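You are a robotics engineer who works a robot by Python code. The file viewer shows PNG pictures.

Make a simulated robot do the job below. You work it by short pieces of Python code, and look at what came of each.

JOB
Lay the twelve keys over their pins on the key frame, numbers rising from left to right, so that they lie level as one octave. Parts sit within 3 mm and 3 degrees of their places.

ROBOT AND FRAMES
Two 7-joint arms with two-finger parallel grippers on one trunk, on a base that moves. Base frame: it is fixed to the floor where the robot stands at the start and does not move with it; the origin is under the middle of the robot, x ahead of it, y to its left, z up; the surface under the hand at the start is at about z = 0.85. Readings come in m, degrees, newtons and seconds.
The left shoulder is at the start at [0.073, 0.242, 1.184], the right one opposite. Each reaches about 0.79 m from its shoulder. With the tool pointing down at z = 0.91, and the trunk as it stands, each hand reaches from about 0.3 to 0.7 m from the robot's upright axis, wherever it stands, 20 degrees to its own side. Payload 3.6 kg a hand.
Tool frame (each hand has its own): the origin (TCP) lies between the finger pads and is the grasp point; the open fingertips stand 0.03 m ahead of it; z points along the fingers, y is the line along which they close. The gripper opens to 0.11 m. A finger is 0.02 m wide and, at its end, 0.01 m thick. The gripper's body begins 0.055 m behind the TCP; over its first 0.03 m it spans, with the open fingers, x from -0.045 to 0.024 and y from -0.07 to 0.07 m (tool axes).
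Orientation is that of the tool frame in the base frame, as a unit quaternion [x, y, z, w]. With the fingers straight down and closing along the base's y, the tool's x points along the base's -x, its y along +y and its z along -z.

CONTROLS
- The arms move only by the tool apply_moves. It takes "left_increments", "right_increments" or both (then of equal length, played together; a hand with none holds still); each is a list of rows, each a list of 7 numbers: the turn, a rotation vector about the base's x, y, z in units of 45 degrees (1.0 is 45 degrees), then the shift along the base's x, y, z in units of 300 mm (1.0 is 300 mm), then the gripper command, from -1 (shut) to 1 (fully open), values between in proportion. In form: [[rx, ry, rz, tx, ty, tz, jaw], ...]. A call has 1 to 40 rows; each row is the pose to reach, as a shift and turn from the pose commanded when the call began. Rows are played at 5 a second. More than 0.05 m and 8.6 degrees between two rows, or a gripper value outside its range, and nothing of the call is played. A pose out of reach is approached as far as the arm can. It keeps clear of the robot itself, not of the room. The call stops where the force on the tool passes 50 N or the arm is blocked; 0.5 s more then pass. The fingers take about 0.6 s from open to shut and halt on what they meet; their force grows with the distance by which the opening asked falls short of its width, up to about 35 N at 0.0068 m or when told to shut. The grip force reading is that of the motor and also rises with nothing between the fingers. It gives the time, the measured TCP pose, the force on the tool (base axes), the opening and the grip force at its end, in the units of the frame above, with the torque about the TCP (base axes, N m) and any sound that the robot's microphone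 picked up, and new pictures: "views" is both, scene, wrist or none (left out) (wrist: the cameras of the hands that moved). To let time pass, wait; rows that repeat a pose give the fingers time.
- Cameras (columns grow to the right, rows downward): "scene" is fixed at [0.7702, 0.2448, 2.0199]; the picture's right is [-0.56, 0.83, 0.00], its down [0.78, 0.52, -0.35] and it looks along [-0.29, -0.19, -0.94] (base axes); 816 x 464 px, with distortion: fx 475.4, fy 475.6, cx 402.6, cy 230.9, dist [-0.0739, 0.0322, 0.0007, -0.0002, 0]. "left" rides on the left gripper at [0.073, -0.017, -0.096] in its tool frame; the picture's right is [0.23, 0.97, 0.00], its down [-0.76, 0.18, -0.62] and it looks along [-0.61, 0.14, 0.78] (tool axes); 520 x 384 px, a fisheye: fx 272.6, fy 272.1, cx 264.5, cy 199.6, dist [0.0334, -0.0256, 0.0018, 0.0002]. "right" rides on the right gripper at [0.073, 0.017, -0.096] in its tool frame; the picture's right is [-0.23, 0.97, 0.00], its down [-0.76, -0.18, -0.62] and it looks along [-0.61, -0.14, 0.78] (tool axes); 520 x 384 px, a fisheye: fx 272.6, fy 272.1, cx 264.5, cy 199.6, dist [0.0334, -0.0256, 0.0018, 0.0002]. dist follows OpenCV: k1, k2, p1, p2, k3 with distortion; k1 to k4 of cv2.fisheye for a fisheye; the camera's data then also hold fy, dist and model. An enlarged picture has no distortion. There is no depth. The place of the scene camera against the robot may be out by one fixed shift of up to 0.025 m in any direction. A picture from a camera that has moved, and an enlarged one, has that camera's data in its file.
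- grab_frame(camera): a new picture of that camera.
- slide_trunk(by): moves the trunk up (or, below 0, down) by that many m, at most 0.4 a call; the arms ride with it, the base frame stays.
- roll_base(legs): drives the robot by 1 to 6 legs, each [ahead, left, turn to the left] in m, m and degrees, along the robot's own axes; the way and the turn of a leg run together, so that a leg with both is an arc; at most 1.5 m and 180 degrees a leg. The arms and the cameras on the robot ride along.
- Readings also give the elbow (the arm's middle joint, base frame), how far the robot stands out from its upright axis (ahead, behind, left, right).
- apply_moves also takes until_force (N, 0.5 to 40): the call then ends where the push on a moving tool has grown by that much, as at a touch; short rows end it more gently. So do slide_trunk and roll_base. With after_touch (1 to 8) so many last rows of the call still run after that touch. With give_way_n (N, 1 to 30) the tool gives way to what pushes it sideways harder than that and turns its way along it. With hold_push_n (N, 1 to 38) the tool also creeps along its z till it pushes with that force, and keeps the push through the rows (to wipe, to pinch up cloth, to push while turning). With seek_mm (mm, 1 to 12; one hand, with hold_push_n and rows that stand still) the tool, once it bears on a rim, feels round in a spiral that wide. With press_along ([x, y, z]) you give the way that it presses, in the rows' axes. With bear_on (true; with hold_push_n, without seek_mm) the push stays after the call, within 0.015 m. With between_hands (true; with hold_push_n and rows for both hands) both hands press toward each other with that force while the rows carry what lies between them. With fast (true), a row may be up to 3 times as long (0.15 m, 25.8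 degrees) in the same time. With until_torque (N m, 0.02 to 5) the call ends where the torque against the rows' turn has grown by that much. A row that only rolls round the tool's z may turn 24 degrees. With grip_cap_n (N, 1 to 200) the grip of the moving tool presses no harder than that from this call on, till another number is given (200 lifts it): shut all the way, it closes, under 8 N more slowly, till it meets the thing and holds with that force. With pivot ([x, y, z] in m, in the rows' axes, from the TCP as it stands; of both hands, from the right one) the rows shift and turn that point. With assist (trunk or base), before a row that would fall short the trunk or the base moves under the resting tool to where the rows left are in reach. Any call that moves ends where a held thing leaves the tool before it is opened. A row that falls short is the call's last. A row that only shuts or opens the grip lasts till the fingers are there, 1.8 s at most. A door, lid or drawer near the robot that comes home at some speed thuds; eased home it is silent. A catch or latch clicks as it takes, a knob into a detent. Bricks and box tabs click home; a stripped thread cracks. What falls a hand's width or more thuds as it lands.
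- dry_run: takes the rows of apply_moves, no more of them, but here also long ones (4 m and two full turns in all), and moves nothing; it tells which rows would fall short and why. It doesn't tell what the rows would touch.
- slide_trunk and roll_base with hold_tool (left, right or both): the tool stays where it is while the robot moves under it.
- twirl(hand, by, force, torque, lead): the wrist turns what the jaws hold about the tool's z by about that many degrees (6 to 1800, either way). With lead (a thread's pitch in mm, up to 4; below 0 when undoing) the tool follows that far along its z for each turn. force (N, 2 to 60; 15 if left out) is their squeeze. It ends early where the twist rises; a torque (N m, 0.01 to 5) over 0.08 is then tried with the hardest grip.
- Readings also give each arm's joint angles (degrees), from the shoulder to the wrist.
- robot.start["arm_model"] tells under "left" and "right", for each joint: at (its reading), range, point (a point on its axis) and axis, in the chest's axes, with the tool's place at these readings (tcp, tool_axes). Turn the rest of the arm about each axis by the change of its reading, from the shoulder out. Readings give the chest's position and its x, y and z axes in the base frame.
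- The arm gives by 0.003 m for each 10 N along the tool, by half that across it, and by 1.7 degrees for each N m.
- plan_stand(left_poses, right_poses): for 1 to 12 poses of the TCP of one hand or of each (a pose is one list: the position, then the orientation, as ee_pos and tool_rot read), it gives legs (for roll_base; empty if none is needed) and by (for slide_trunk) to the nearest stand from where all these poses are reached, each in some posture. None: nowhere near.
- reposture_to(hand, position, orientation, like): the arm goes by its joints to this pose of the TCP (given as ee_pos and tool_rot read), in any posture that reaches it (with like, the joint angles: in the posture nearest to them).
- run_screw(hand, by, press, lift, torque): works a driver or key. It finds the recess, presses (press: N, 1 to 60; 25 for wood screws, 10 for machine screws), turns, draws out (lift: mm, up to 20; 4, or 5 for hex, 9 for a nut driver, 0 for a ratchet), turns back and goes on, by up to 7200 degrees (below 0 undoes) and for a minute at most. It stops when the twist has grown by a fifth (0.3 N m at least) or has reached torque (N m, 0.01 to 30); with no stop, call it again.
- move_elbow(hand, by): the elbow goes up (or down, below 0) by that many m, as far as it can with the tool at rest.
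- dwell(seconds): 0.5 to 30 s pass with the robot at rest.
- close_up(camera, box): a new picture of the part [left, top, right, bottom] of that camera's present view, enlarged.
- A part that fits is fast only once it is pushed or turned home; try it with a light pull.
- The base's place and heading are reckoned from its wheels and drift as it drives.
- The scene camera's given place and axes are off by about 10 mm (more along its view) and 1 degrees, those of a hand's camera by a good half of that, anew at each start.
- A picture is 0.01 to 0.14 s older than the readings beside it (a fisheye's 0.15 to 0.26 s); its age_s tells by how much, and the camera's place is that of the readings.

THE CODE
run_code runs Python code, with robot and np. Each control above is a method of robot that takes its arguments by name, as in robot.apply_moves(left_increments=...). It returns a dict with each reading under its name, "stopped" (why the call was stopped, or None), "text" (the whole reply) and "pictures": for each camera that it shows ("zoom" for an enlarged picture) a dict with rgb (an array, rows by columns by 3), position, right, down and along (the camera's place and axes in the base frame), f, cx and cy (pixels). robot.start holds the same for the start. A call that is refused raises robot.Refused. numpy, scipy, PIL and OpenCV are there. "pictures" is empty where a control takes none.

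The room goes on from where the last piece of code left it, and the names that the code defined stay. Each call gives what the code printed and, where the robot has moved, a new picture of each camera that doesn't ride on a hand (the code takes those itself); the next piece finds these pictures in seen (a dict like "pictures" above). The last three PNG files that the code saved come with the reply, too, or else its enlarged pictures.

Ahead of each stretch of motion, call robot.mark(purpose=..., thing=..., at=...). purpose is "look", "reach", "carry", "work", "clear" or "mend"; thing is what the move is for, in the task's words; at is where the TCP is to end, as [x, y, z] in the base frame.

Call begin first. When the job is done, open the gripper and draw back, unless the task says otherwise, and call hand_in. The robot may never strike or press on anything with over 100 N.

Request:
begin()

```text
The code runs in /workdir/runs/start0.
time: 0.0
left_ee_pos: [0.465, 0.0977, 1.2141]
left_tool_rot: [-0.001, 1.0, 0.001, 0.001]
left_force: [-0.3, -0.2, 0.1]
left_ft_torque: [0.0, 0.01, -0.01]
left_finger_gap: 0.11
left_grasp_force: 0.1
left_joint angles: [134.5, 23.7, -99.4, 88.0, 163.2, -119.6, 104.3]
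left_elbow: [0.3138, 0.3416, 1.3546]
right_ee_pos: [0.3674, -0.1848, 1.1504]
right_tool_rot: [0.0, 1.0, 0.0, 0.0]
right_force: [-0.1, 0.0, -0.2]
right_ft_torque: [0.01, 0.01, 0.01]
right_finger_gap: 0.1099
right_grasp_force: 0.0
right_joint angles: [121.0, 48.2, -83.6, 123.0, -108.5, 125.5, -146.1]
right_elbow: [0.284, -0.4561, 1.2741]
trunk travel left (down, up): [-0.3, 0.463]
robot x, y, heading: [-0.0035, 0.0003, 0.3]
stands out: [0.52, 0.27, 0.409, 0.52]
chest position: [0.0531, -0.0008, 1.1871]
chest axes: [[0.989, 0.0, -0.148], [0.0, 1.0, 0.0001], [0.148, -0.0001, 0.989]]
at 0 s; pictures: scene
```

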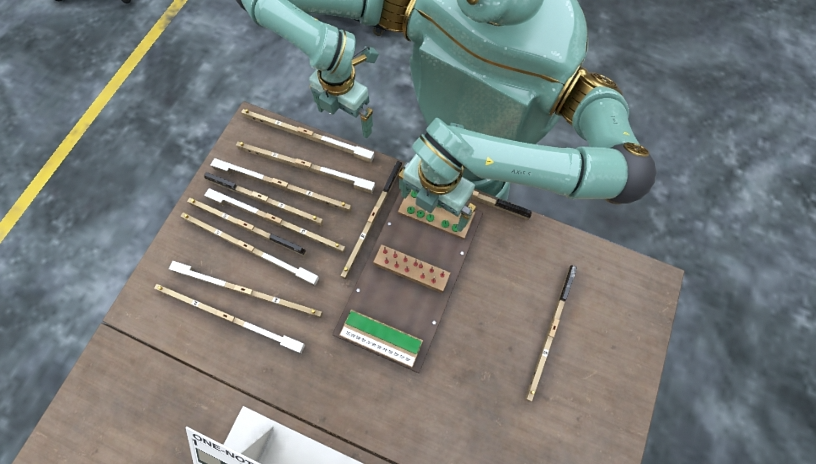

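```python
from PIL import Image
import cv2, json
print(robot.start.keys())
for k,v in robot.start['pictures'].items():
    print(k, {a:(b if a!='rgb' else b.shape) for a,b in v.items()})
def save(p,name,scale=1):
    im=Image.fromarray(p['rgb'] if isinstance(p,dict) else p)
    if scale!=1: im=im.resize((int(im.width*scale),int(im.height*scale)),Image.LANCZOS)
    im.save(name)
L=robot.grab_frame(camera='left'); R=robot.grab_frame(camera='right')
print(L['text'])
pl=L['pictures']['left']; pr=R['pictures']['right']
print({a:b for a,b in pl.items() if a!='rgb'})
save(pl,'l.png',2); save(pr,'r.png',2)
z=robot.close_up(camera='scene',box=[130,80,400,370])
print({a:(b if a!='rgb' else b.shape) for a,b in z['pictures']['zoom'].items()})
save(z['pictures']['zoom'],'z.png')
print(robot.start['arm_model'])
```

```text
dict_keys(['stopped', 'text', 'time', 'left_ee_pos', 'left_tool_rot', 'left_force', 'left_ft_torque', 'left_finger_gap', 'left_grasp_force', 'left_joint angles', 'left_elbow', 'right_ee_pos', 'right_tool_rot', 'right_force', 'right_ft_torque', 'right_finger_gap', 'right_grasp_force', 'right_joint angles', 'right_elbow', 'trunk travel left (down, up)', 'robot x, y, heading', 'stands out', 'chest position', 'chest axes', 'pictures', 'arm_model'])
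scene {'position': array([0.7702, 0.2448, 2.0199]), 'right': array([-0.556 ,  0.8312,  0.    ]), 'down': array([ 0.7793,  0.5213, -0.3476]), 'along': array([-0.2889, -0.1933, -0.9376]), 'f': 475.4, 'cx': 402.6, 'cy': 230.9, 'fy': 475.6, 'dist': array([-0.0739,  0.0322,  0.0007, -0.0002,  0.    ]), 'model': 'radial', 'age_s': 0.085, 'rgb': (464, 816, 3)}
right {'position': array([ 0.296 , -0.1686,  1.2459]), 'right': array([ 2.275e-01,  9.738e-01, -1.000e-04]), 'down': array([ 0.7633, -0.1782,  0.621 ]), 'along': array([ 0.6047, -0.1414, -0.7838]), 'f': 272.6, 'cx': 264.5, 'cy': 199.6, 'fy': 272.1, 'dist': array([ 0.0334, -0.0256,  0.0018,  0.0002]), 'model': 'fisheye', 'age_s': 0.221, 'rgb': (384, 520, 3)}
left {'position': array([0.3947, 0.081 , 1.3111]), 'right': array([-2.281e-01,  9.736e-01,  5.000e-04]), 'down': array([0.7617, 0.1782, 0.6229]), 'along': array([ 0.6065,  0.1424, -0.7822]), 'f': 272.6, 'cx': 264.5, 'cy': 199.6, 'fy': 272.1, 'dist': array([ 0.0334, -0.0256,  0.0018,  0.0002]), 'model': 'fisheye', 'age_s': 0.213, 'rgb': (384, 520, 3)}
taken
{'position': array([0.3947, 0.081 , 1.3111]), 'right': array([-2.281e-01,  9.736e-01,  5.000e-04]), 'down': array([0.7617, 0.1782, 0.6229]), 'along': array([ 0.6065,  0.1424, -0.7822]), 'f': 272.6, 'cx': 264.5, 'cy': 199.6, 'fy': 272.1, 'dist': array([ 0.0334, -0.0256,  0.0018,  0.0002]), 'model': 'fisheye', 'age_s': 0.213}
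{'position': array([0.7702, 0.2448, 2.0199]), 'right': array([-0.556 ,  0.8312,  0.    ]), 'down': array([ 0.7793,  0.5213, -0.3476]), 'along': array([-0.2889, -0.1933, -0.9376]), 'f': 733.0, 'cx': 625.9, 'cy': 239.2, 'age_s': 0.085, 'rgb': (459, 816, 3)}
{'left': {'at': [134.48, 23.68, -99.39, 88.0, 163.23, -119.56, 104.26], 'range': [[-66.0, 170.0], [-23.0, 147.0], [-147.0, 147.0], [2.0, 144.0], [-164.0, 164.0], [-164.0, 164.0], [-172.0, 172.0]], 'point': [[0.0193, 0.1738, 0.0002], [0.0193, 0.2418, 0.0002], [0.0805, 0.2794, 0.0603], [0.2347, 0.3408, 0.2052], [0.292, 0.2715, 0.2407], [0.3741, 0.0974, 0.2767], [0.3823, 0.0974, 0.2223]], 'axis': [[0.0, -1.0, 0.0001], [-0.701, 0.0, 0.7132], [-0.6531, -0.4017, -0.6419], [0.6449, 0.1494, -0.7496], [-0.4196, 0.8889, -0.1838], [-0.9041, 0.2126, 0.3707], [-0.1477, 0.0001, 0.989]], 'slides': [False, False, False, False, False, False, False], 'tcp': [0.4022, 0.0974, 0.0887], 'tool_axes': [[-0.989, -0.0009, -0.1477], [-0.0009, 1.0, -0.0003], [0.1477, -0.0001, -0.989]]}, 'right': {'at': [121.04, 48.15, -83.62, 122.97, -108.48, 125.47, -146.06], 'range': [[-66.0, 170.0], [-23.0, 147.0], [-147.0, 147.0], [2.0, 144.0], [-164.0, 164.0], [-164.0, 164.0], [-172.0, 172.0]], 'point': [[0.0193, -0.1736, 0.0002], [0.0193, -0.2416, 0.0002], [0.0728, -0.3114, 0.0324], [0.2144, -0.4547, 0.1216], [0.2535, -0.3738, 0.1572], [0.2874, -0.1855, 0.1989], [0.2955, -0.1854, 0.1445]], 'axis': [[0.0, -1.0, 0.0001], [0.5161, -0.0001, -0.8565], [0.5715, -0.7449, 0.3444], [-0.5838, -0.0741, 0.8085], [0.1728, 0.9617, 0.2129], [-0.4049, 0.7182, -0.566], [0.1475, 0.0002, -0.9891]], 'slides': [False, False, False, False, False, False, False], 'tcp': [0.3154, -0.1854, 0.011], 'tool_axes': [[-0.9891, -0.0007, -0.1475], [-0.0007, 1.0, 0.0001], [0.1475, 0.0002, -0.9891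]]}}
at 0 s; pictures: l.png, r.png, z.png
```

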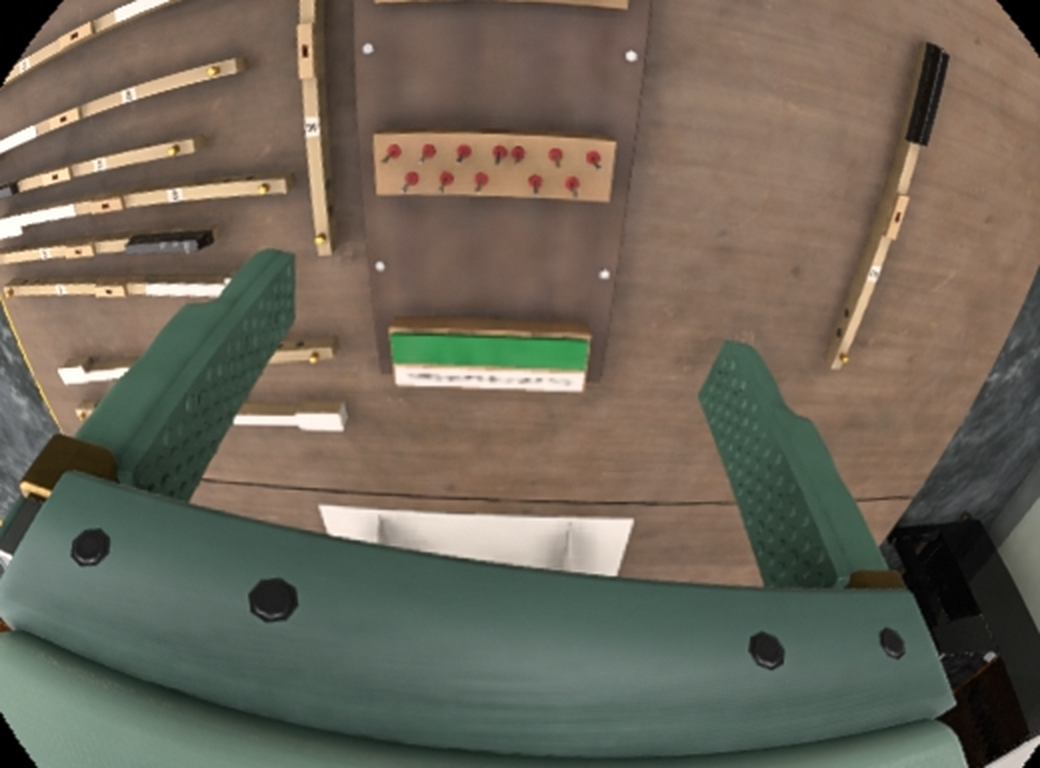

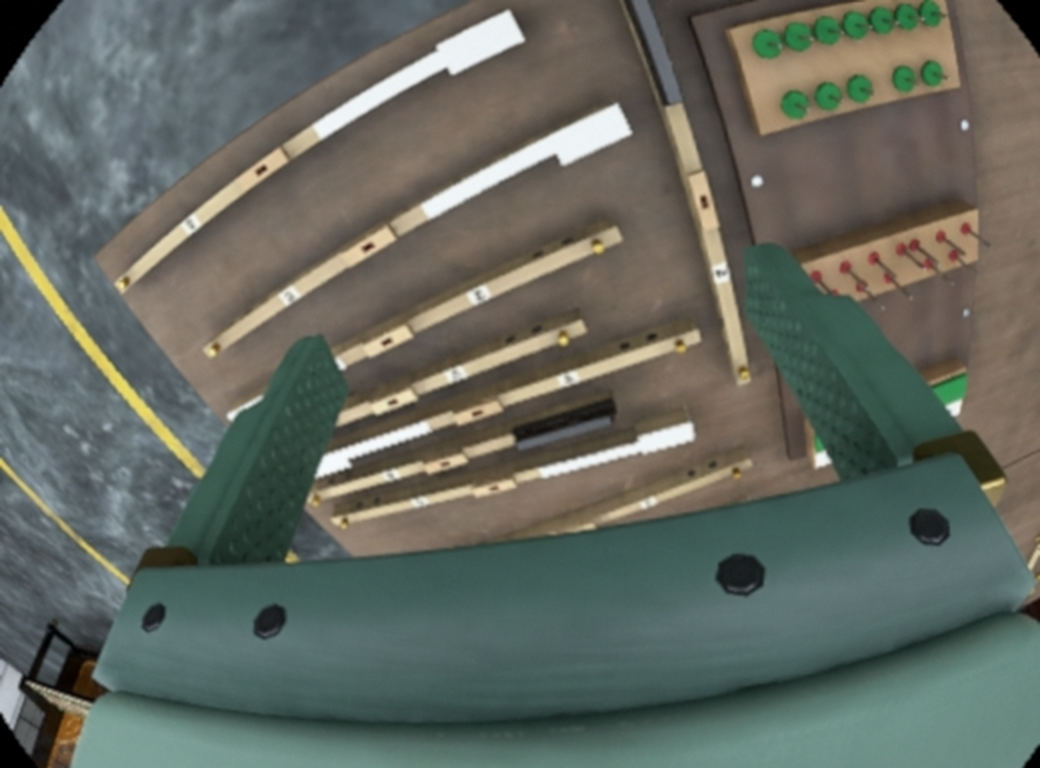

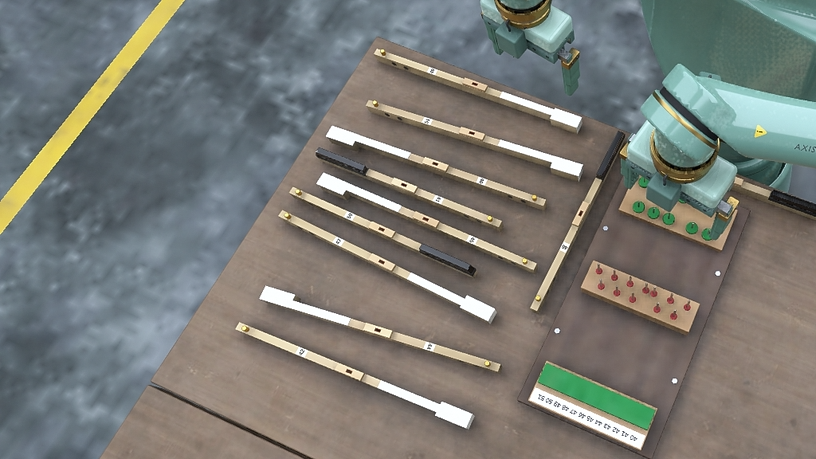

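```python
def zoom(cam,box,name=None):
    z=robot.close_up(camera=cam,box=[int(b) for b in box])['pictures']['zoom']
    if name: save(z,name)
    return z
z1=zoom('scene',[330,285,466,375],'a.png')
z2=zoom('scene',[350,225,486,305],'b.png')
z3=zoom('scene',[390,170,550,250],'c.png')
for z in (z1,z2,z3): print({a:(b if a!='rgb' else b.shape) for a,b in z.items()})
```

```text
{'position': array([0.7702, 0.2448, 2.0199]), 'right': array([-0.556 ,  0.8312,  0.    ]), 'down': array([ 0.7793,  0.5213, -0.3476]), 'along': array([-0.2889, -0.1933, -0.9376]), 'f': 2398.5, 'cx': 431.4, 'cy': -273.2, 'age_s': 0.085, 'rgb': (459, 816, 3)}
{'position': array([0.7702, 0.2448, 2.0199]), 'right': array([-0.556 ,  0.8312,  0.    ]), 'down': array([ 0.7793,  0.5213, -0.3476]), 'along': array([-0.2889, -0.1933, -0.9376]), 'f': 2717.3, 'cx': 319.3, 'cy': 33.8, 'age_s': 0.085, 'rgb': (459, 816, 3)}
{'position': array([0.7702, 0.2448, 2.0199]), 'right': array([-0.556 ,  0.8312,  0.    ]), 'down': array([ 0.7793,  0.5213, -0.3476]), 'along': array([-0.2889, -0.1933, -0.9376]), 'f': 2405.2, 'cx': 63.7, 'cy': 336.1, 'age_s': 0.085, 'rgb': (459, 816, 3)}
at 0 s; pictures: a.png, b.png, c.png
```

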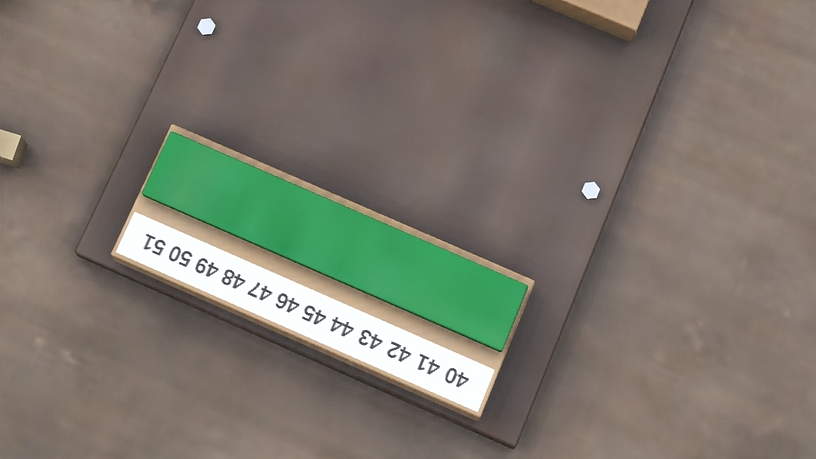

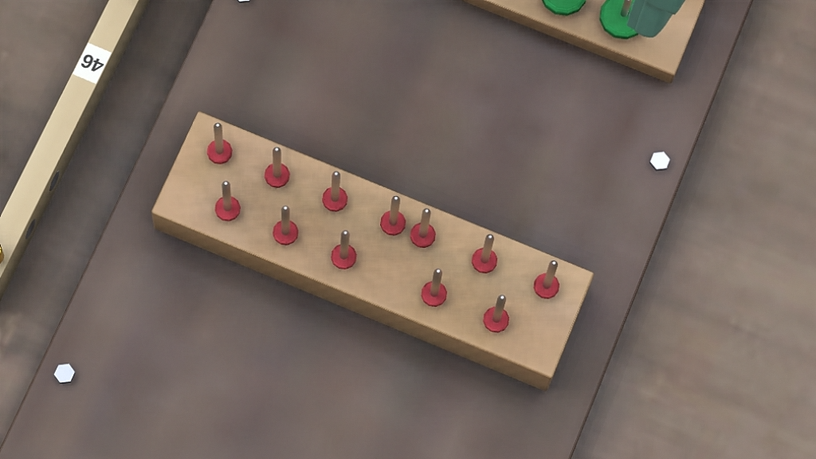

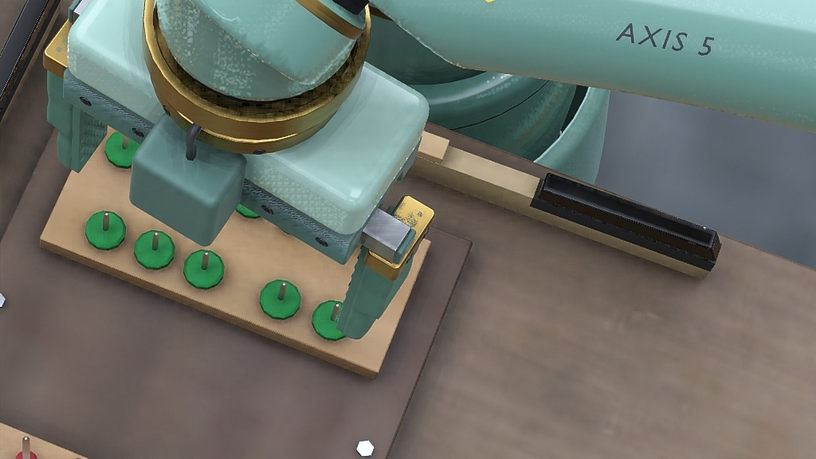

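```python
z4=zoom('scene',[225,100,385,200],'a.png')
z5=zoom('scene',[175,150,355,290],'b.png')
z6=zoom('scene',[145,250,335,360],'c.png')
```

```text
at 0 s; pictures: a.png, b.png, c.png
```

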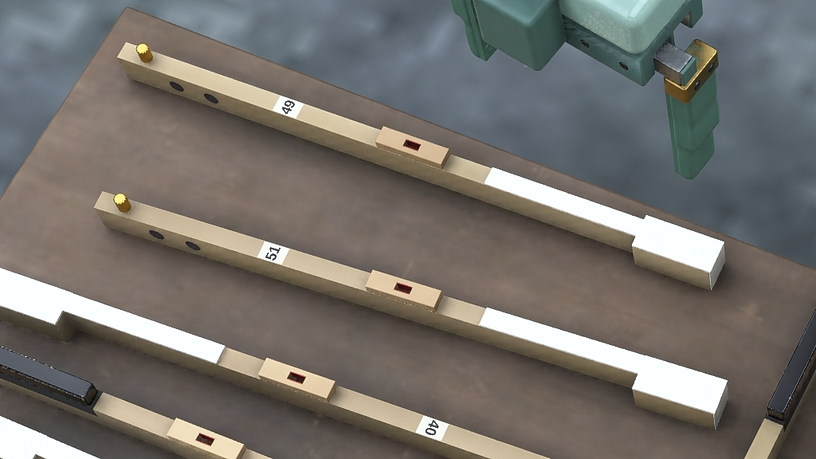

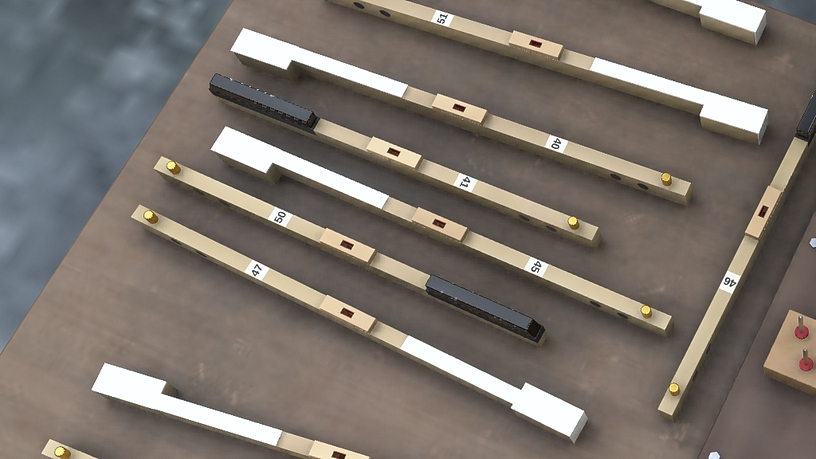

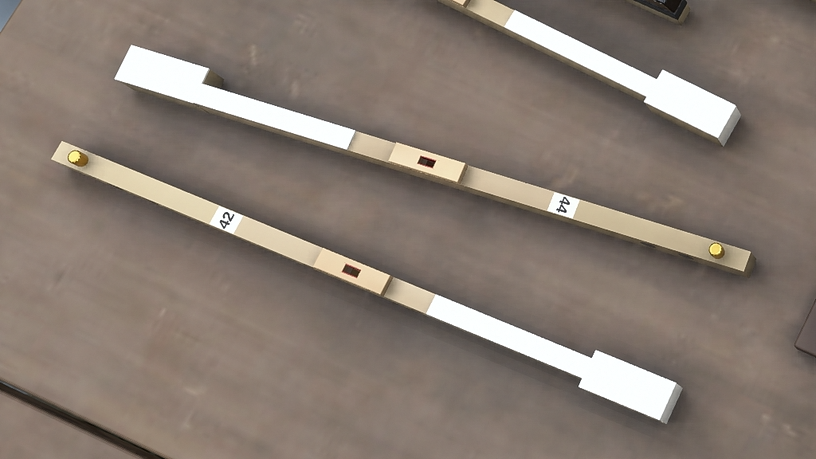

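```python
z7=zoom('scene',[480,255,640,410],'a.png')
z8=zoom('scene',[170,395,370,464],'b.png')
z9=zoom('scene',[330,150,420,290],'c.png')
```

```text
at 0 s; pictures: a.png, b.png, c.png
```

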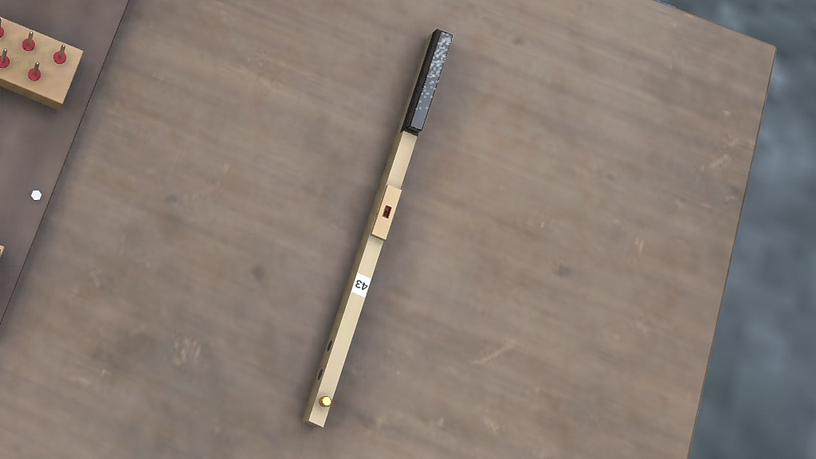

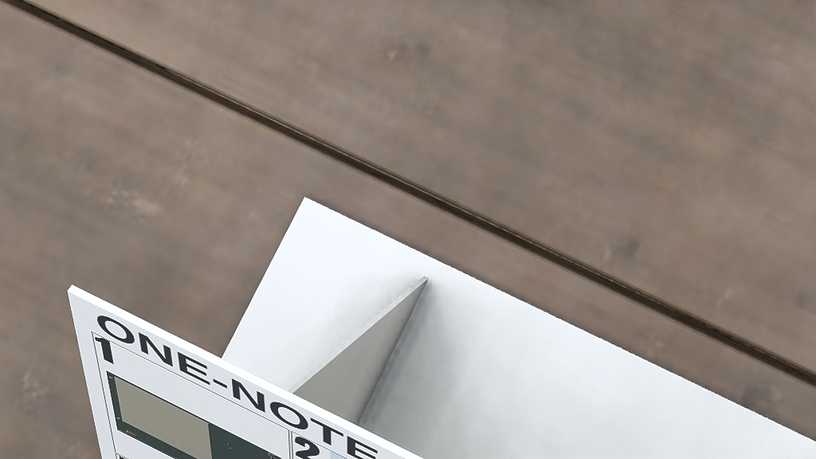

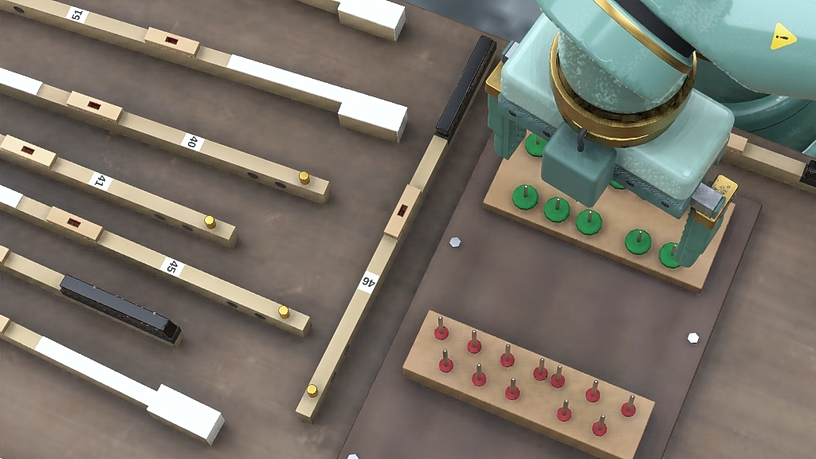

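```python
zl1=zoom('left',[180,50,320,115],'a.png')
zr1=zoom('right',[350,0,500,80],'b.png')
zr2=zoom('right',[385,90,500,165],'c.png')
for z in (zl1,zr1,zr2): print({a:(b if a!='rgb' else b.shape) for a,b in z.items()})
```

```text
{'position': array([0.3947, 0.081 , 1.3111]), 'right': array([-2.281e-01,  9.736e-01,  5.000e-04]), 'down': array([0.7617, 0.1782, 0.6229]), 'along': array([ 0.6065,  0.1424, -0.7822]), 'f': 892.4, 'cx': 316.2, 'cy': 683.5, 'age_s': 0.213, 'rgb': (520, 520, 3)}
{'position': array([ 0.296 , -0.1686,  1.2459]), 'right': array([ 2.275e-01,  9.738e-01, -1.000e-04]), 'down': array([ 0.7633, -0.1782,  0.621 ]), 'along': array([ 0.6047, -0.1414, -0.7838]), 'f': 288.9, 'cx': -99.8, 'cy': 619.4, 'age_s': 0.221, 'rgb': (520, 520, 3)}
{'position': array([ 0.296 , -0.1686,  1.2459]), 'right': array([ 2.275e-01,  9.738e-01, -1.000e-04]), 'down': array([ 0.7633, -0.1782,  0.621 ]), 'along': array([ 0.6047, -0.1414, -0.7838]), 'f': 670.1, 'cx': -316.9, 'cy': 500.4, 'age_s': 0.221, 'rgb': (520, 520, 3)}
at 0 s; pictures: a.png, b.png, c.png
```

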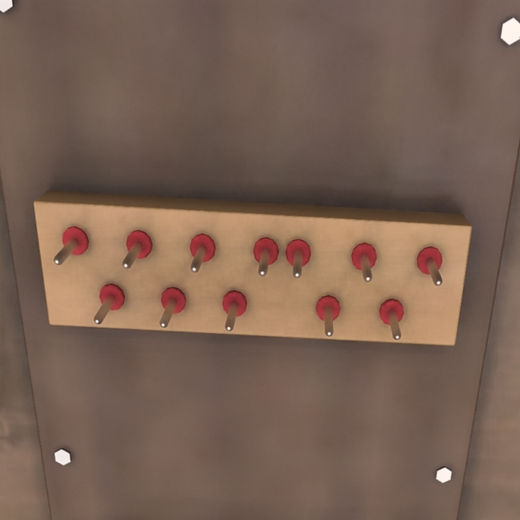

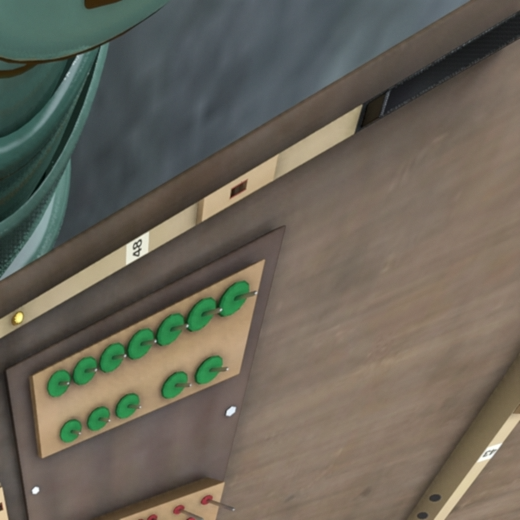

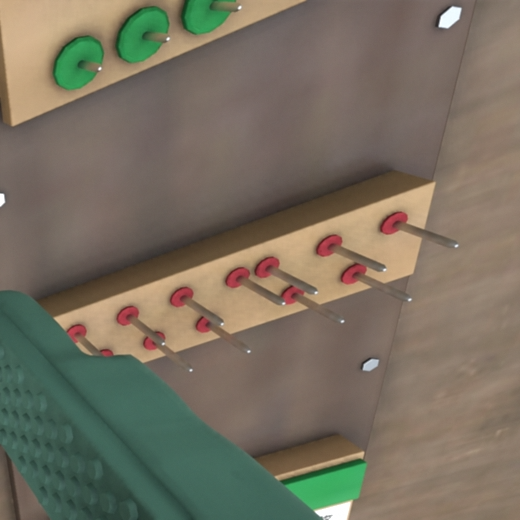

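```python
from scipy.spatial.transform import Rotation as Rot
from scipy.optimize import least_squares
np.set_printoptions(precision=4,suppress=True,linewidth=160)
def camR(p): 
    M=np.array([p['right'],p['down'],p['along']],float).T
    U,S,Vt=np.linalg.svd(M); return U@Vt
def ray_cam(p,uv):
    uv=np.array(uv,float).reshape(-1,2)
    m=p.get('model')
    K=np.array([[p['f'],0,p['cx']],[0,p.get('fy',p['f']),p['cy']],[0,0,1]])
    if m=='fisheye': n=cv2.fisheye.undistortPoints(uv.reshape(-1,1,2),K,np.array(p['dist'])).reshape(-1,2)
    elif m=='radial': n=cv2.undistortPoints(uv.reshape(-1,1,2),K,np.array(p['dist'])).reshape(-1,2)
    else: n=(uv-[p['cx'],p['cy']])/[K[0,0],K[1,1]]
    d=np.c_[n,np.ones(len(n))]; return d/np.linalg.norm(d,axis=1,keepdims=True)
def proj_cam(p,Xc):
    Xc=np.array(Xc,float).reshape(-1,3); m=p.get('model')
    fx=p['f']; fy=p.get('fy',fx)
    if m=='fisheye':
        r=np.hypot(Xc[:,0],Xc[:,1]); th=np.arctan2(r,Xc[:,2]); k=p['dist']
        td=th*(1+k[0]*th**2+k[1]*th**4+k[2]*th**6+k[3]*th**8)
        n=Xc[:,:2]*(td/np.maximum(r,1e-12))[:,None]
    else:
        n=Xc[:,:2]/Xc[:,2:]
        if m=='radial':
            k1,k2,p1,p2,k3=p['dist']; x,y=n.T; r2=x*x+y*y; g=1+k1*r2+k2*r2**2+k3*r2**3
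            n=np.c_[x*g+2*p1*x*y+p2*(r2+2*x*x), y*g+p1*(r2+2*y*y)+2*p2*x*y]
    return n*[fx,fy]+[p['cx'],p['cy']]
def proj(p,X): return proj_cam(p,(np.array(X,float).reshape(-1,3)-p['position'])@camR(p))
def rays(p,uv): return ray_cam(p,uv)@camR(p).T
def onz(p,uv,z):
    d=rays(p,uv); t=(z-p['position'][2])/d[:,2]; return p['position']+d*t[:,None]
def tri(obs):
    A=np.zeros((3,3));b=np.zeros(3)
    for p,uv in obs:
        d=rays(p,uv)[0]; M=np.eye(3)-np.outer(d,d); A+=M; b+=M@p['position']
    X=np.linalg.solve(A,b)
    return X,[np.linalg.norm(np.cross(rays(p,uv)[0],X-p['position'])) for p,uv in obs]
# quick look: red washer centres
sc=[(219,151),(277,174),(335,198),(392,222),(422,235),(484,260),(546,286),(227,208),(285,232),(343,256),(434,293),(496,320)]
lc=[(75,240),(139,244),(202,247),(265,251),(298,253),(364,257),(429,261),(111,297),(173,300),(234,303),(327,308),(391,312)]
rc=[(76,333),(127,316),(181,297),(237,278),(267,267),(329,245),(394,223),None,None,None,None,(354,274)]
for s,l,r in zip(sc,lc,rc):
    print(tri([(z2,s),(zl1,l)])[0], tri([(zl1,l),(zr2,r)]) if r else None)
```

```text
[0.4986 0.0087 0.9182] (array([0.4999, 0.0042, 0.9021]), [np.float64(0.003386792269165891), np.float64(0.0033867922691657583)])
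[0.4938 0.0346 0.9187] (array([0.4959, 0.0301, 0.9014]), [np.float64(0.003018420817616707), np.float64(0.0030184208176166284)])
[0.4891 0.06   0.9173] (array([0.491 , 0.0561, 0.9015]), [np.float64(0.0029657274945662274), np.float64(0.002965727494566361)])
[0.4846 0.0855 0.916 ] (array([0.4866, 0.0822, 0.9014]), [np.float64(0.002871321497714681), np.float64(0.0028713214977146243)])
[0.4823 0.0989 0.9149] (array([0.4842, 0.096 , 0.9009]), [np.float64(0.0029576528277726506), np.float64(0.0029576528277727825)])
[0.4773 0.1261 0.9139] (array([0.4795, 0.1237, 0.9002]), [np.float64(0.002958411668820977), np.float64(0.002958411668820957)])
[0.4725 0.1534 0.9118] (array([0.4747, 0.1511, 0.9004]), [np.float64(0.0028672508115382355), np.float64(0.0028672508115384016)])
[0.5175 0.0251 0.9169] None
[0.5127 0.0509 0.916 ] None
[0.508  0.0765 0.9149] None
[0.5007 0.1162 0.9135] None
[0.4961 0.1437 0.9114] (array([0.4984, 0.1411, 0.9009]), [np.float64(0.0028837678931883074), np.float64(0.0028837678931884453)])
at 0 s; pictures: none, as the robot has not moved
```

```python
za=zoom('right',[200,35,330,120],'a.png')
zb=zoom('right',[150,95,240,185],'b.png')
zc=zoom('right',[245,185,325,245],'c.png')
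for z in (za,zb,zc): print({a:(b if a!='rgb' else b.shape) for a,b in z.items() if a in('f','cx','cy')})
```

```text
{'f': 944.3, 'cx': 257.8, 'cy': 731.6}
{'f': 1378.7, 'cx': 644.3, 'cy': 591.7}
{'f': 1735.8, 'cx': 125.5, 'cy': 159.0}
at 0 s; pictures: a.png, b.png, c.png
```

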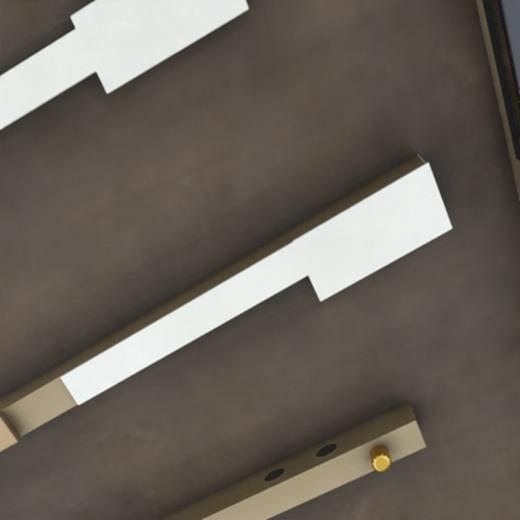

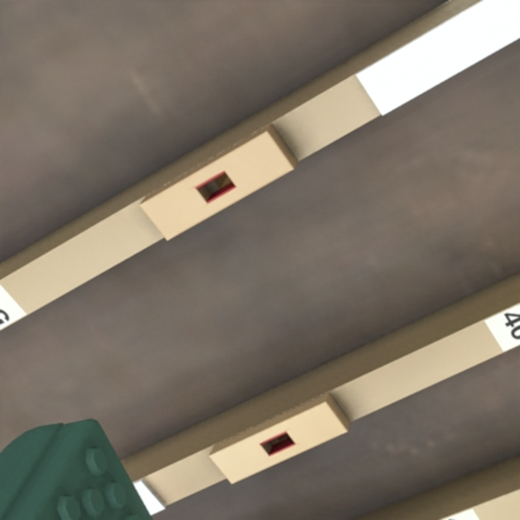

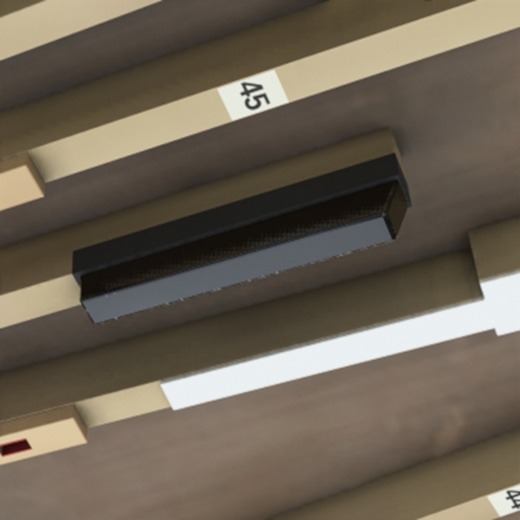

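```python
import time
def tiles(cam,region,size,step):
    out=[]
    x0,y0,x1,y1=region
    for y in np.arange(y0,y1-size[1]+step[1],step[1]):
        for x in np.arange(x0,x1-size[0]+step[0],step[0]):
            W,H=(816,464) if cam=='scene' else (520,384)
            xx=min(x,W-size[0]); yy=min(y,H-size[1])
            try: out.append(zoom(cam,[xx,yy,xx+size[0],yy+size[1]]))
            except robot.Refused as e: print(x,y,e)
    return out
t=time.time()
S0=tiles('scene',[140,90,600,410],(136,76),(115,62))
print(len(S0),time.time()-t,[round(z['f']) for z in S0])
```

```text
20 17.915873050689697 [2732, 2806, 2821, 2764, 2747, 2825, 2837, 2780, 2754, 2829, 2843, 2786, 2742, 2820, 2832, 2772, 2726, 2779, 2800, 2743]
at 0 s; pictures: 037_zoom.png, 038_zoom.png, 039_zoom.png
```

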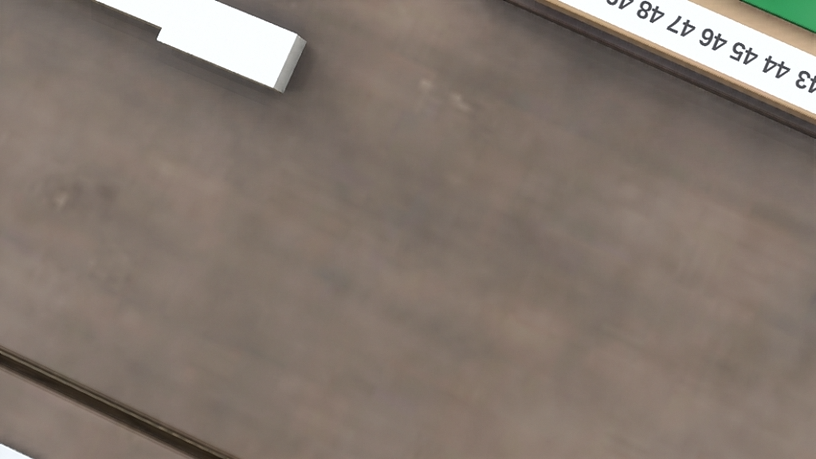

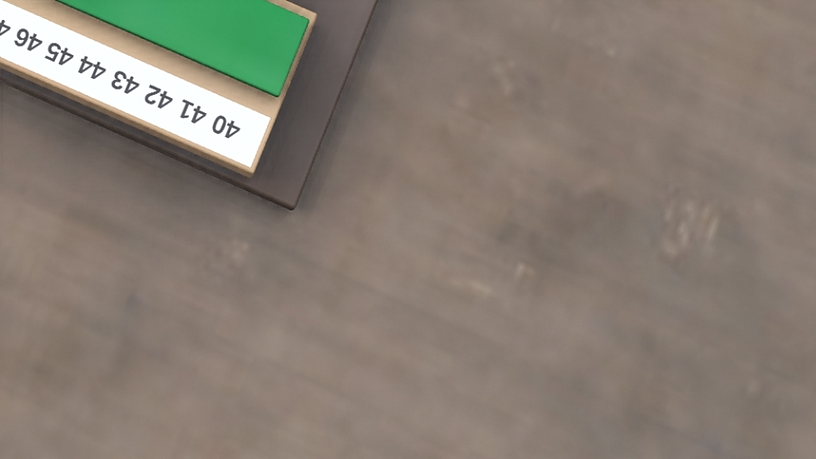

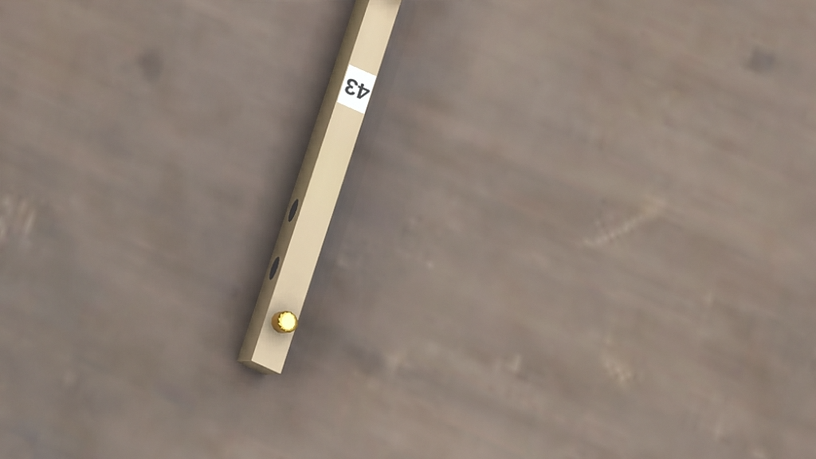

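```python
L0=tiles('left',[0,0,520,230],(86,64),(72,56))
R0=tiles('right',[30,0,520,280],(86,64),(72,56))
print([round(z['f']) for z in L0]); print([round(z['f']) for z in R0])
def sample(tl,P,fix=None):
    # P: (...,3) points; picks sharpest tile that holds each point
    sh=P.shape[:-1]; X=P.reshape(-1,3); out=np.zeros((len(X),3),np.uint8); best=np.full(len(X),-1.0)
    for z in tl:
        zz=fix(z) if fix else z
        Xc=(X-zz['position'])@camR(zz)
        uv=proj_cam(zz,Xc); H,W=z['rgb'].shape[:2]
        m=np.minimum(np.minimum(uv[:,0],W-1-uv[:,0]),np.minimum(uv[:,1],H-1-uv[:,1]))
        sc_=np.where((m>0.5)&(Xc[:,2]>0),z['f']*(1+0.3*np.minimum(m,100)/100),-1)
        k=sc_>best
        if not k.any(): continue
        im=cv2.remap(z['rgb'],uv[:,0].reshape(sh).astype(np.float32),uv[:,1].reshape(sh).astype(np.float32),cv2.INTER_CUBIC).reshape(-1,3)
        out[k]=im[k]; best[k]=sc_[k]
    return out.reshape(sh+(3,))
def ortho(tl,xr,yr,z,res,fix=None):
    # up = +x, left = +y
    xs=np.arange(xr[1],xr[0],-res); ys=np.arange(yr[1],yr[0],-res)
    Y,X=np.meshgrid(ys,xs); return sample(tl,np.stack([X,Y,np.full_like(X,z)],-1),fix)
save(ortho(S0,(0.2,0.85),(-0.6,0.6),0.875,0.0008),'a.png')
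save(ortho(R0,(0.2,0.85),(-0.6,0.6),0.875,0.0008),'b.png')
save(ortho(L0,(0.2,0.85),(-0.6,0.6),0.875,0.0008),'c.png')
```

```text
[346, 796, 1166, 1347, 1215, 857, 342, 343, 559, 980, 1334, 1492, 1375, 1040, 624, 612, 684, 1114, 1445, 1582, 1480, 1173, 752, 740, 762, 1194, 1504, 1628, 1538, 1252, 832, 820]
[338, 960, 1289, 1334, 1078, 689, 343, 736, 1140, 1440, 1480, 1252, 871, 612, 869, 1270, 1534, 1573, 1372, 1006, 740, 951, 1344, 1582, 1617, 1440, 1088, 820, 867, 1268, 1534, 1571, 1370, 1004, 738]
at 0 s; pictures: a.png, b.png, c.png
```

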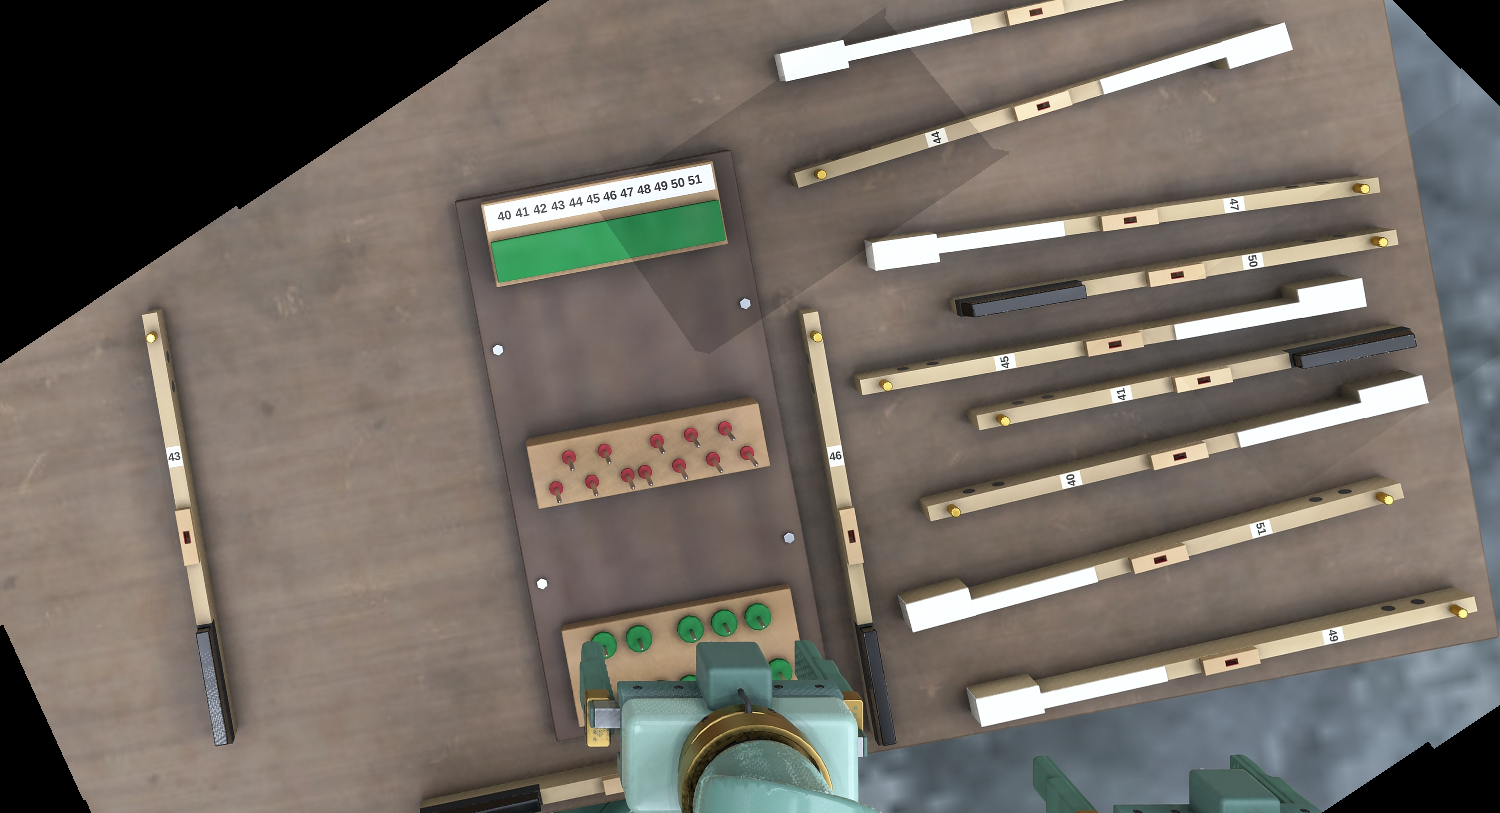

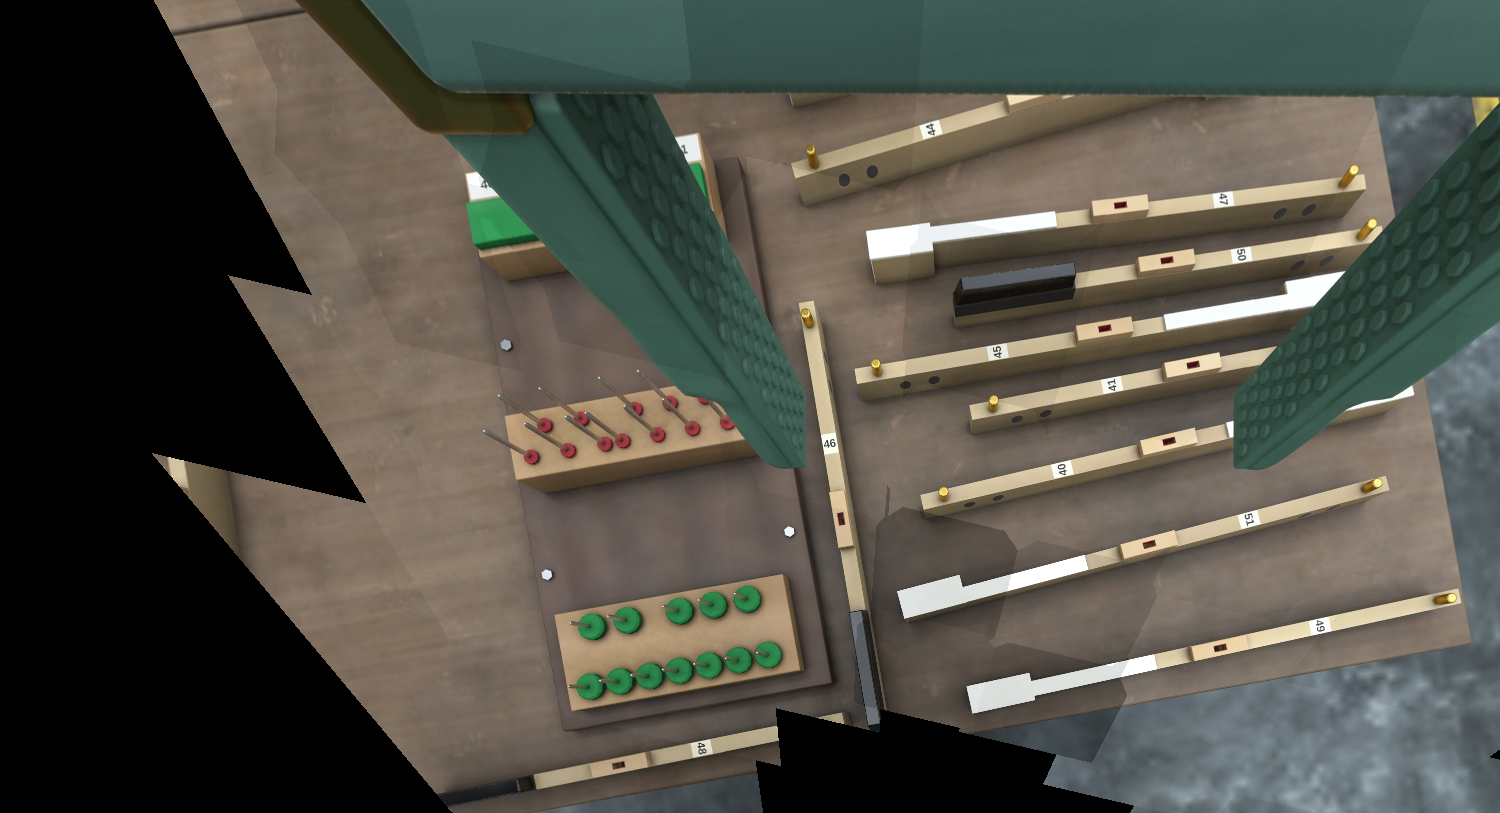

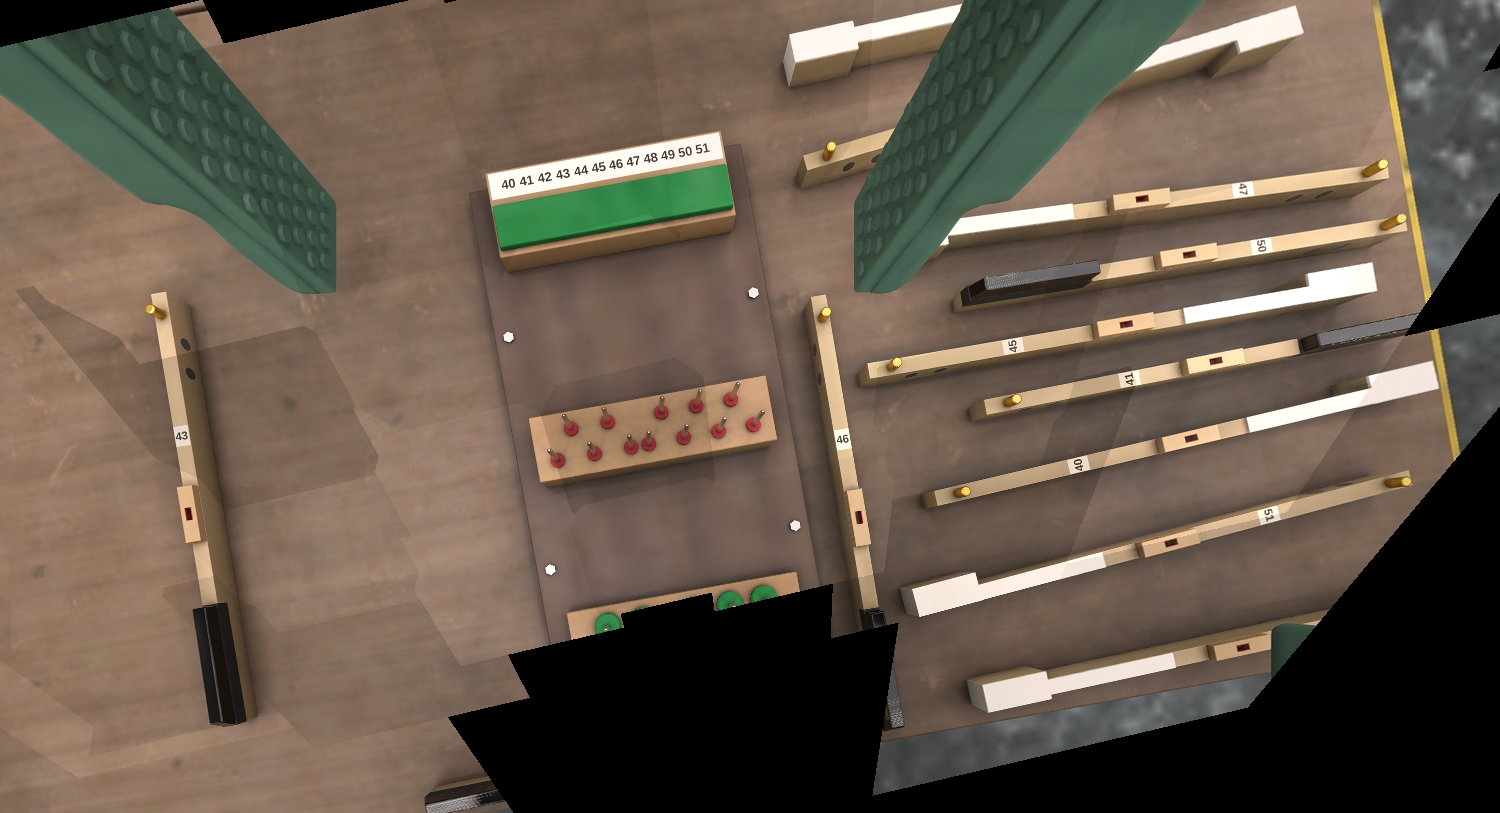

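```python
def o2w(u,v): return np.array([0.85-v*0.0008,0.6-u*0.0008,0.875])
def patch(tl,c,half,res,fix=None):
    xs=c[0]+np.arange(half,-half,-res); ys=c[1]+np.arange(half,-half,-res)
    Y,X=np.meshgrid(ys,xs); P=np.stack([X,Y,np.full_like(X,c[2])],-1)
    return sample(tl,P,fix),P
from scipy import ndimage as ndi
def blob(tl,c,kind,half=0.016,res=0.0001,fix=None):
    im,P=patch(tl,c,half,res,fix); f=im.astype(float); r,g,b=f[...,0],f[...,1],f[...,2]
    if kind=='slot':
        lum=g; hi=np.percentile(lum,85); n=len(lum)//2; lo=np.percentile(lum[n-40:n+40,n-40:n+40],5)
        m=lum<(hi+lo)/2-0.05*(hi-lo)
    elif kind=='red': m=(r>1.9*g)&(r>50)
    elif kind=='green': m=(g>1.5*r)&(g>1.2*b)
    elif kind=='bolt': m=g>(np.percentile(g,99)+np.median(g))/2
    m=ndi.binary_opening(m,iterations=2)
    lab,n=ndi.label(m); n0=len(m)//2
    best=None
    for i in range(1,n+1):
        k=lab==i
        if k.sum()*res**2<8e-6: continue
        pts=np.argwhere(k)[:,::-1].astype(np.float32); cc=pts.mean(0); d=np.hypot(*(cc-n0))
        if best is None or d<best[0]: best=(d,pts)
    if best is None: return None,im
    pts=best[1]
    h=cv2.convexHull(pts)
    if kind in('red','green'):
        mk=np.zeros(m.shape,np.uint8); cv2.fillConvexPoly(mk,h.astype(np.int32),1)
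        cs=max(cv2.findContours(mk,cv2.RETR_EXTERNAL,cv2.CHAIN_APPROX_NONE)[0],key=len)
        cc=np.array(cv2.fitEllipse(cs)[0])
    else:
        M=cv2.moments(h); cc=np.array([M['m10'],M['m01']])/M['m00']
    im=im.copy(); cv2.polylines(im,[h.astype(np.int32)],True,(0,255,255),1); cv2.circle(im,tuple(int(round(a)) for a in cc),2,(255,0,255),-1)
    return np.array([P[0,0,0]-cc[1]*res,P[0,0,1]-cc[0]*res,c[2]]),im
g={'S':{'s43':(187,537),'s46':(851,536),'s42':(1036,12),'s44':(1043,105),'s47':(1130,220),'s50':(1177,274),'s45':(1115,344),'s41':(1203,380),'s40':(1180,456),'s51':(1160,559),'s49':(1231,662),
        'b0':(498,350),'b1':(745,303),'b2':(542,583),'b3':(789,538),
        'r40':(556,488),'r42':(592,482),'r44':(628,475),'r45':(645,472),'r47':(679,465),'r49':(713,459),'r51':(747,453),'r41':(569,457),'r43':(604,451),'r46':(657,441),'r48':(691,435),'r50':(725,428),
        'g43':(639,638),'g46':(690,629),'g48':(724,623),'g50':(758,616)},
   'R':{'s46':(841,518),'s47':(1120,205),'s50':(1166,260),'s45':(1105,328),'s41':(1192,365),'s40':(1168,441),'s51':(1149,544),'s49':(1220,647),'s48':(618,765),
        'b0':(506,345),'b2':(547,574),'b3':(789,531),
        'r40':(531,457),'r42':(568,451),'r44':(604,444),'r45':(622,440),'r47':(657,434),'r49':(692,428),'r41':(545,425),'r46':(636,409),'r48':(670,403),
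        'g41':(592,627),'g43':(627,620),'g46':(679,611),'g48':(713,605),'g50':(747,599),'g40':(590,687),'g42':(620,681),'g44':(650,676),'g45':(679,671),'g47':(709,665),'g49':(739,660),'g51':(768,655)},
   'L':{'s43':(188,514),'s46':(859,517),'s47':(1142,198),'s50':(1189,254),'s45':(1126,324),'s41':(1216,361),'s40':(1191,438),'s51':(1171,543),'s49':(1243,648),
        'b0':(508,337),'b1':(753,292),'b2':(550,569),'b3':(795,525),
        'r40':(557,460),'r42':(594,453),'r44':(631,447),'r45':(649,443),'r47':(684,437),'r49':(719,431),'r51':(753,425),'r41':(571,428),'r43':(607,422),'r46':(661,412),'r48':(696,406),'r50':(731,399)}}
TL={'S':S0,'R':R0,'L':L0}
def sheet(ims,name,n=10,sz=150):
    ims=[cv2.resize(i,(sz,sz),interpolation=cv2.INTER_AREA) for i in ims]
    while len(ims)%n: ims.append(np.zeros_like(ims[0]))
    save(np.vstack([np.hstack(ims[i:i+n]) for i in range(0,len(ims),n)]),name)
ob0={}
for (c,d),nm in zip(g.items(),'abc'):
    ims=[]
    for k,uv in d.items():
        kind={'s':'slot','b':'bolt','r':'red','g':'green'}[k[0]]
        X,im=blob(TL[c],o2w(*uv),kind,half=0.016 if kind=='green' else 0.011)
        ob0[c,k]=X; cv2.putText(im,k,(2,22),0,0.8,(255,255,0),2); ims.append(im)
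    sheet(ims,nm+'.png')
```

```text
at 0 s; pictures: a.png, b.png, c.png
```

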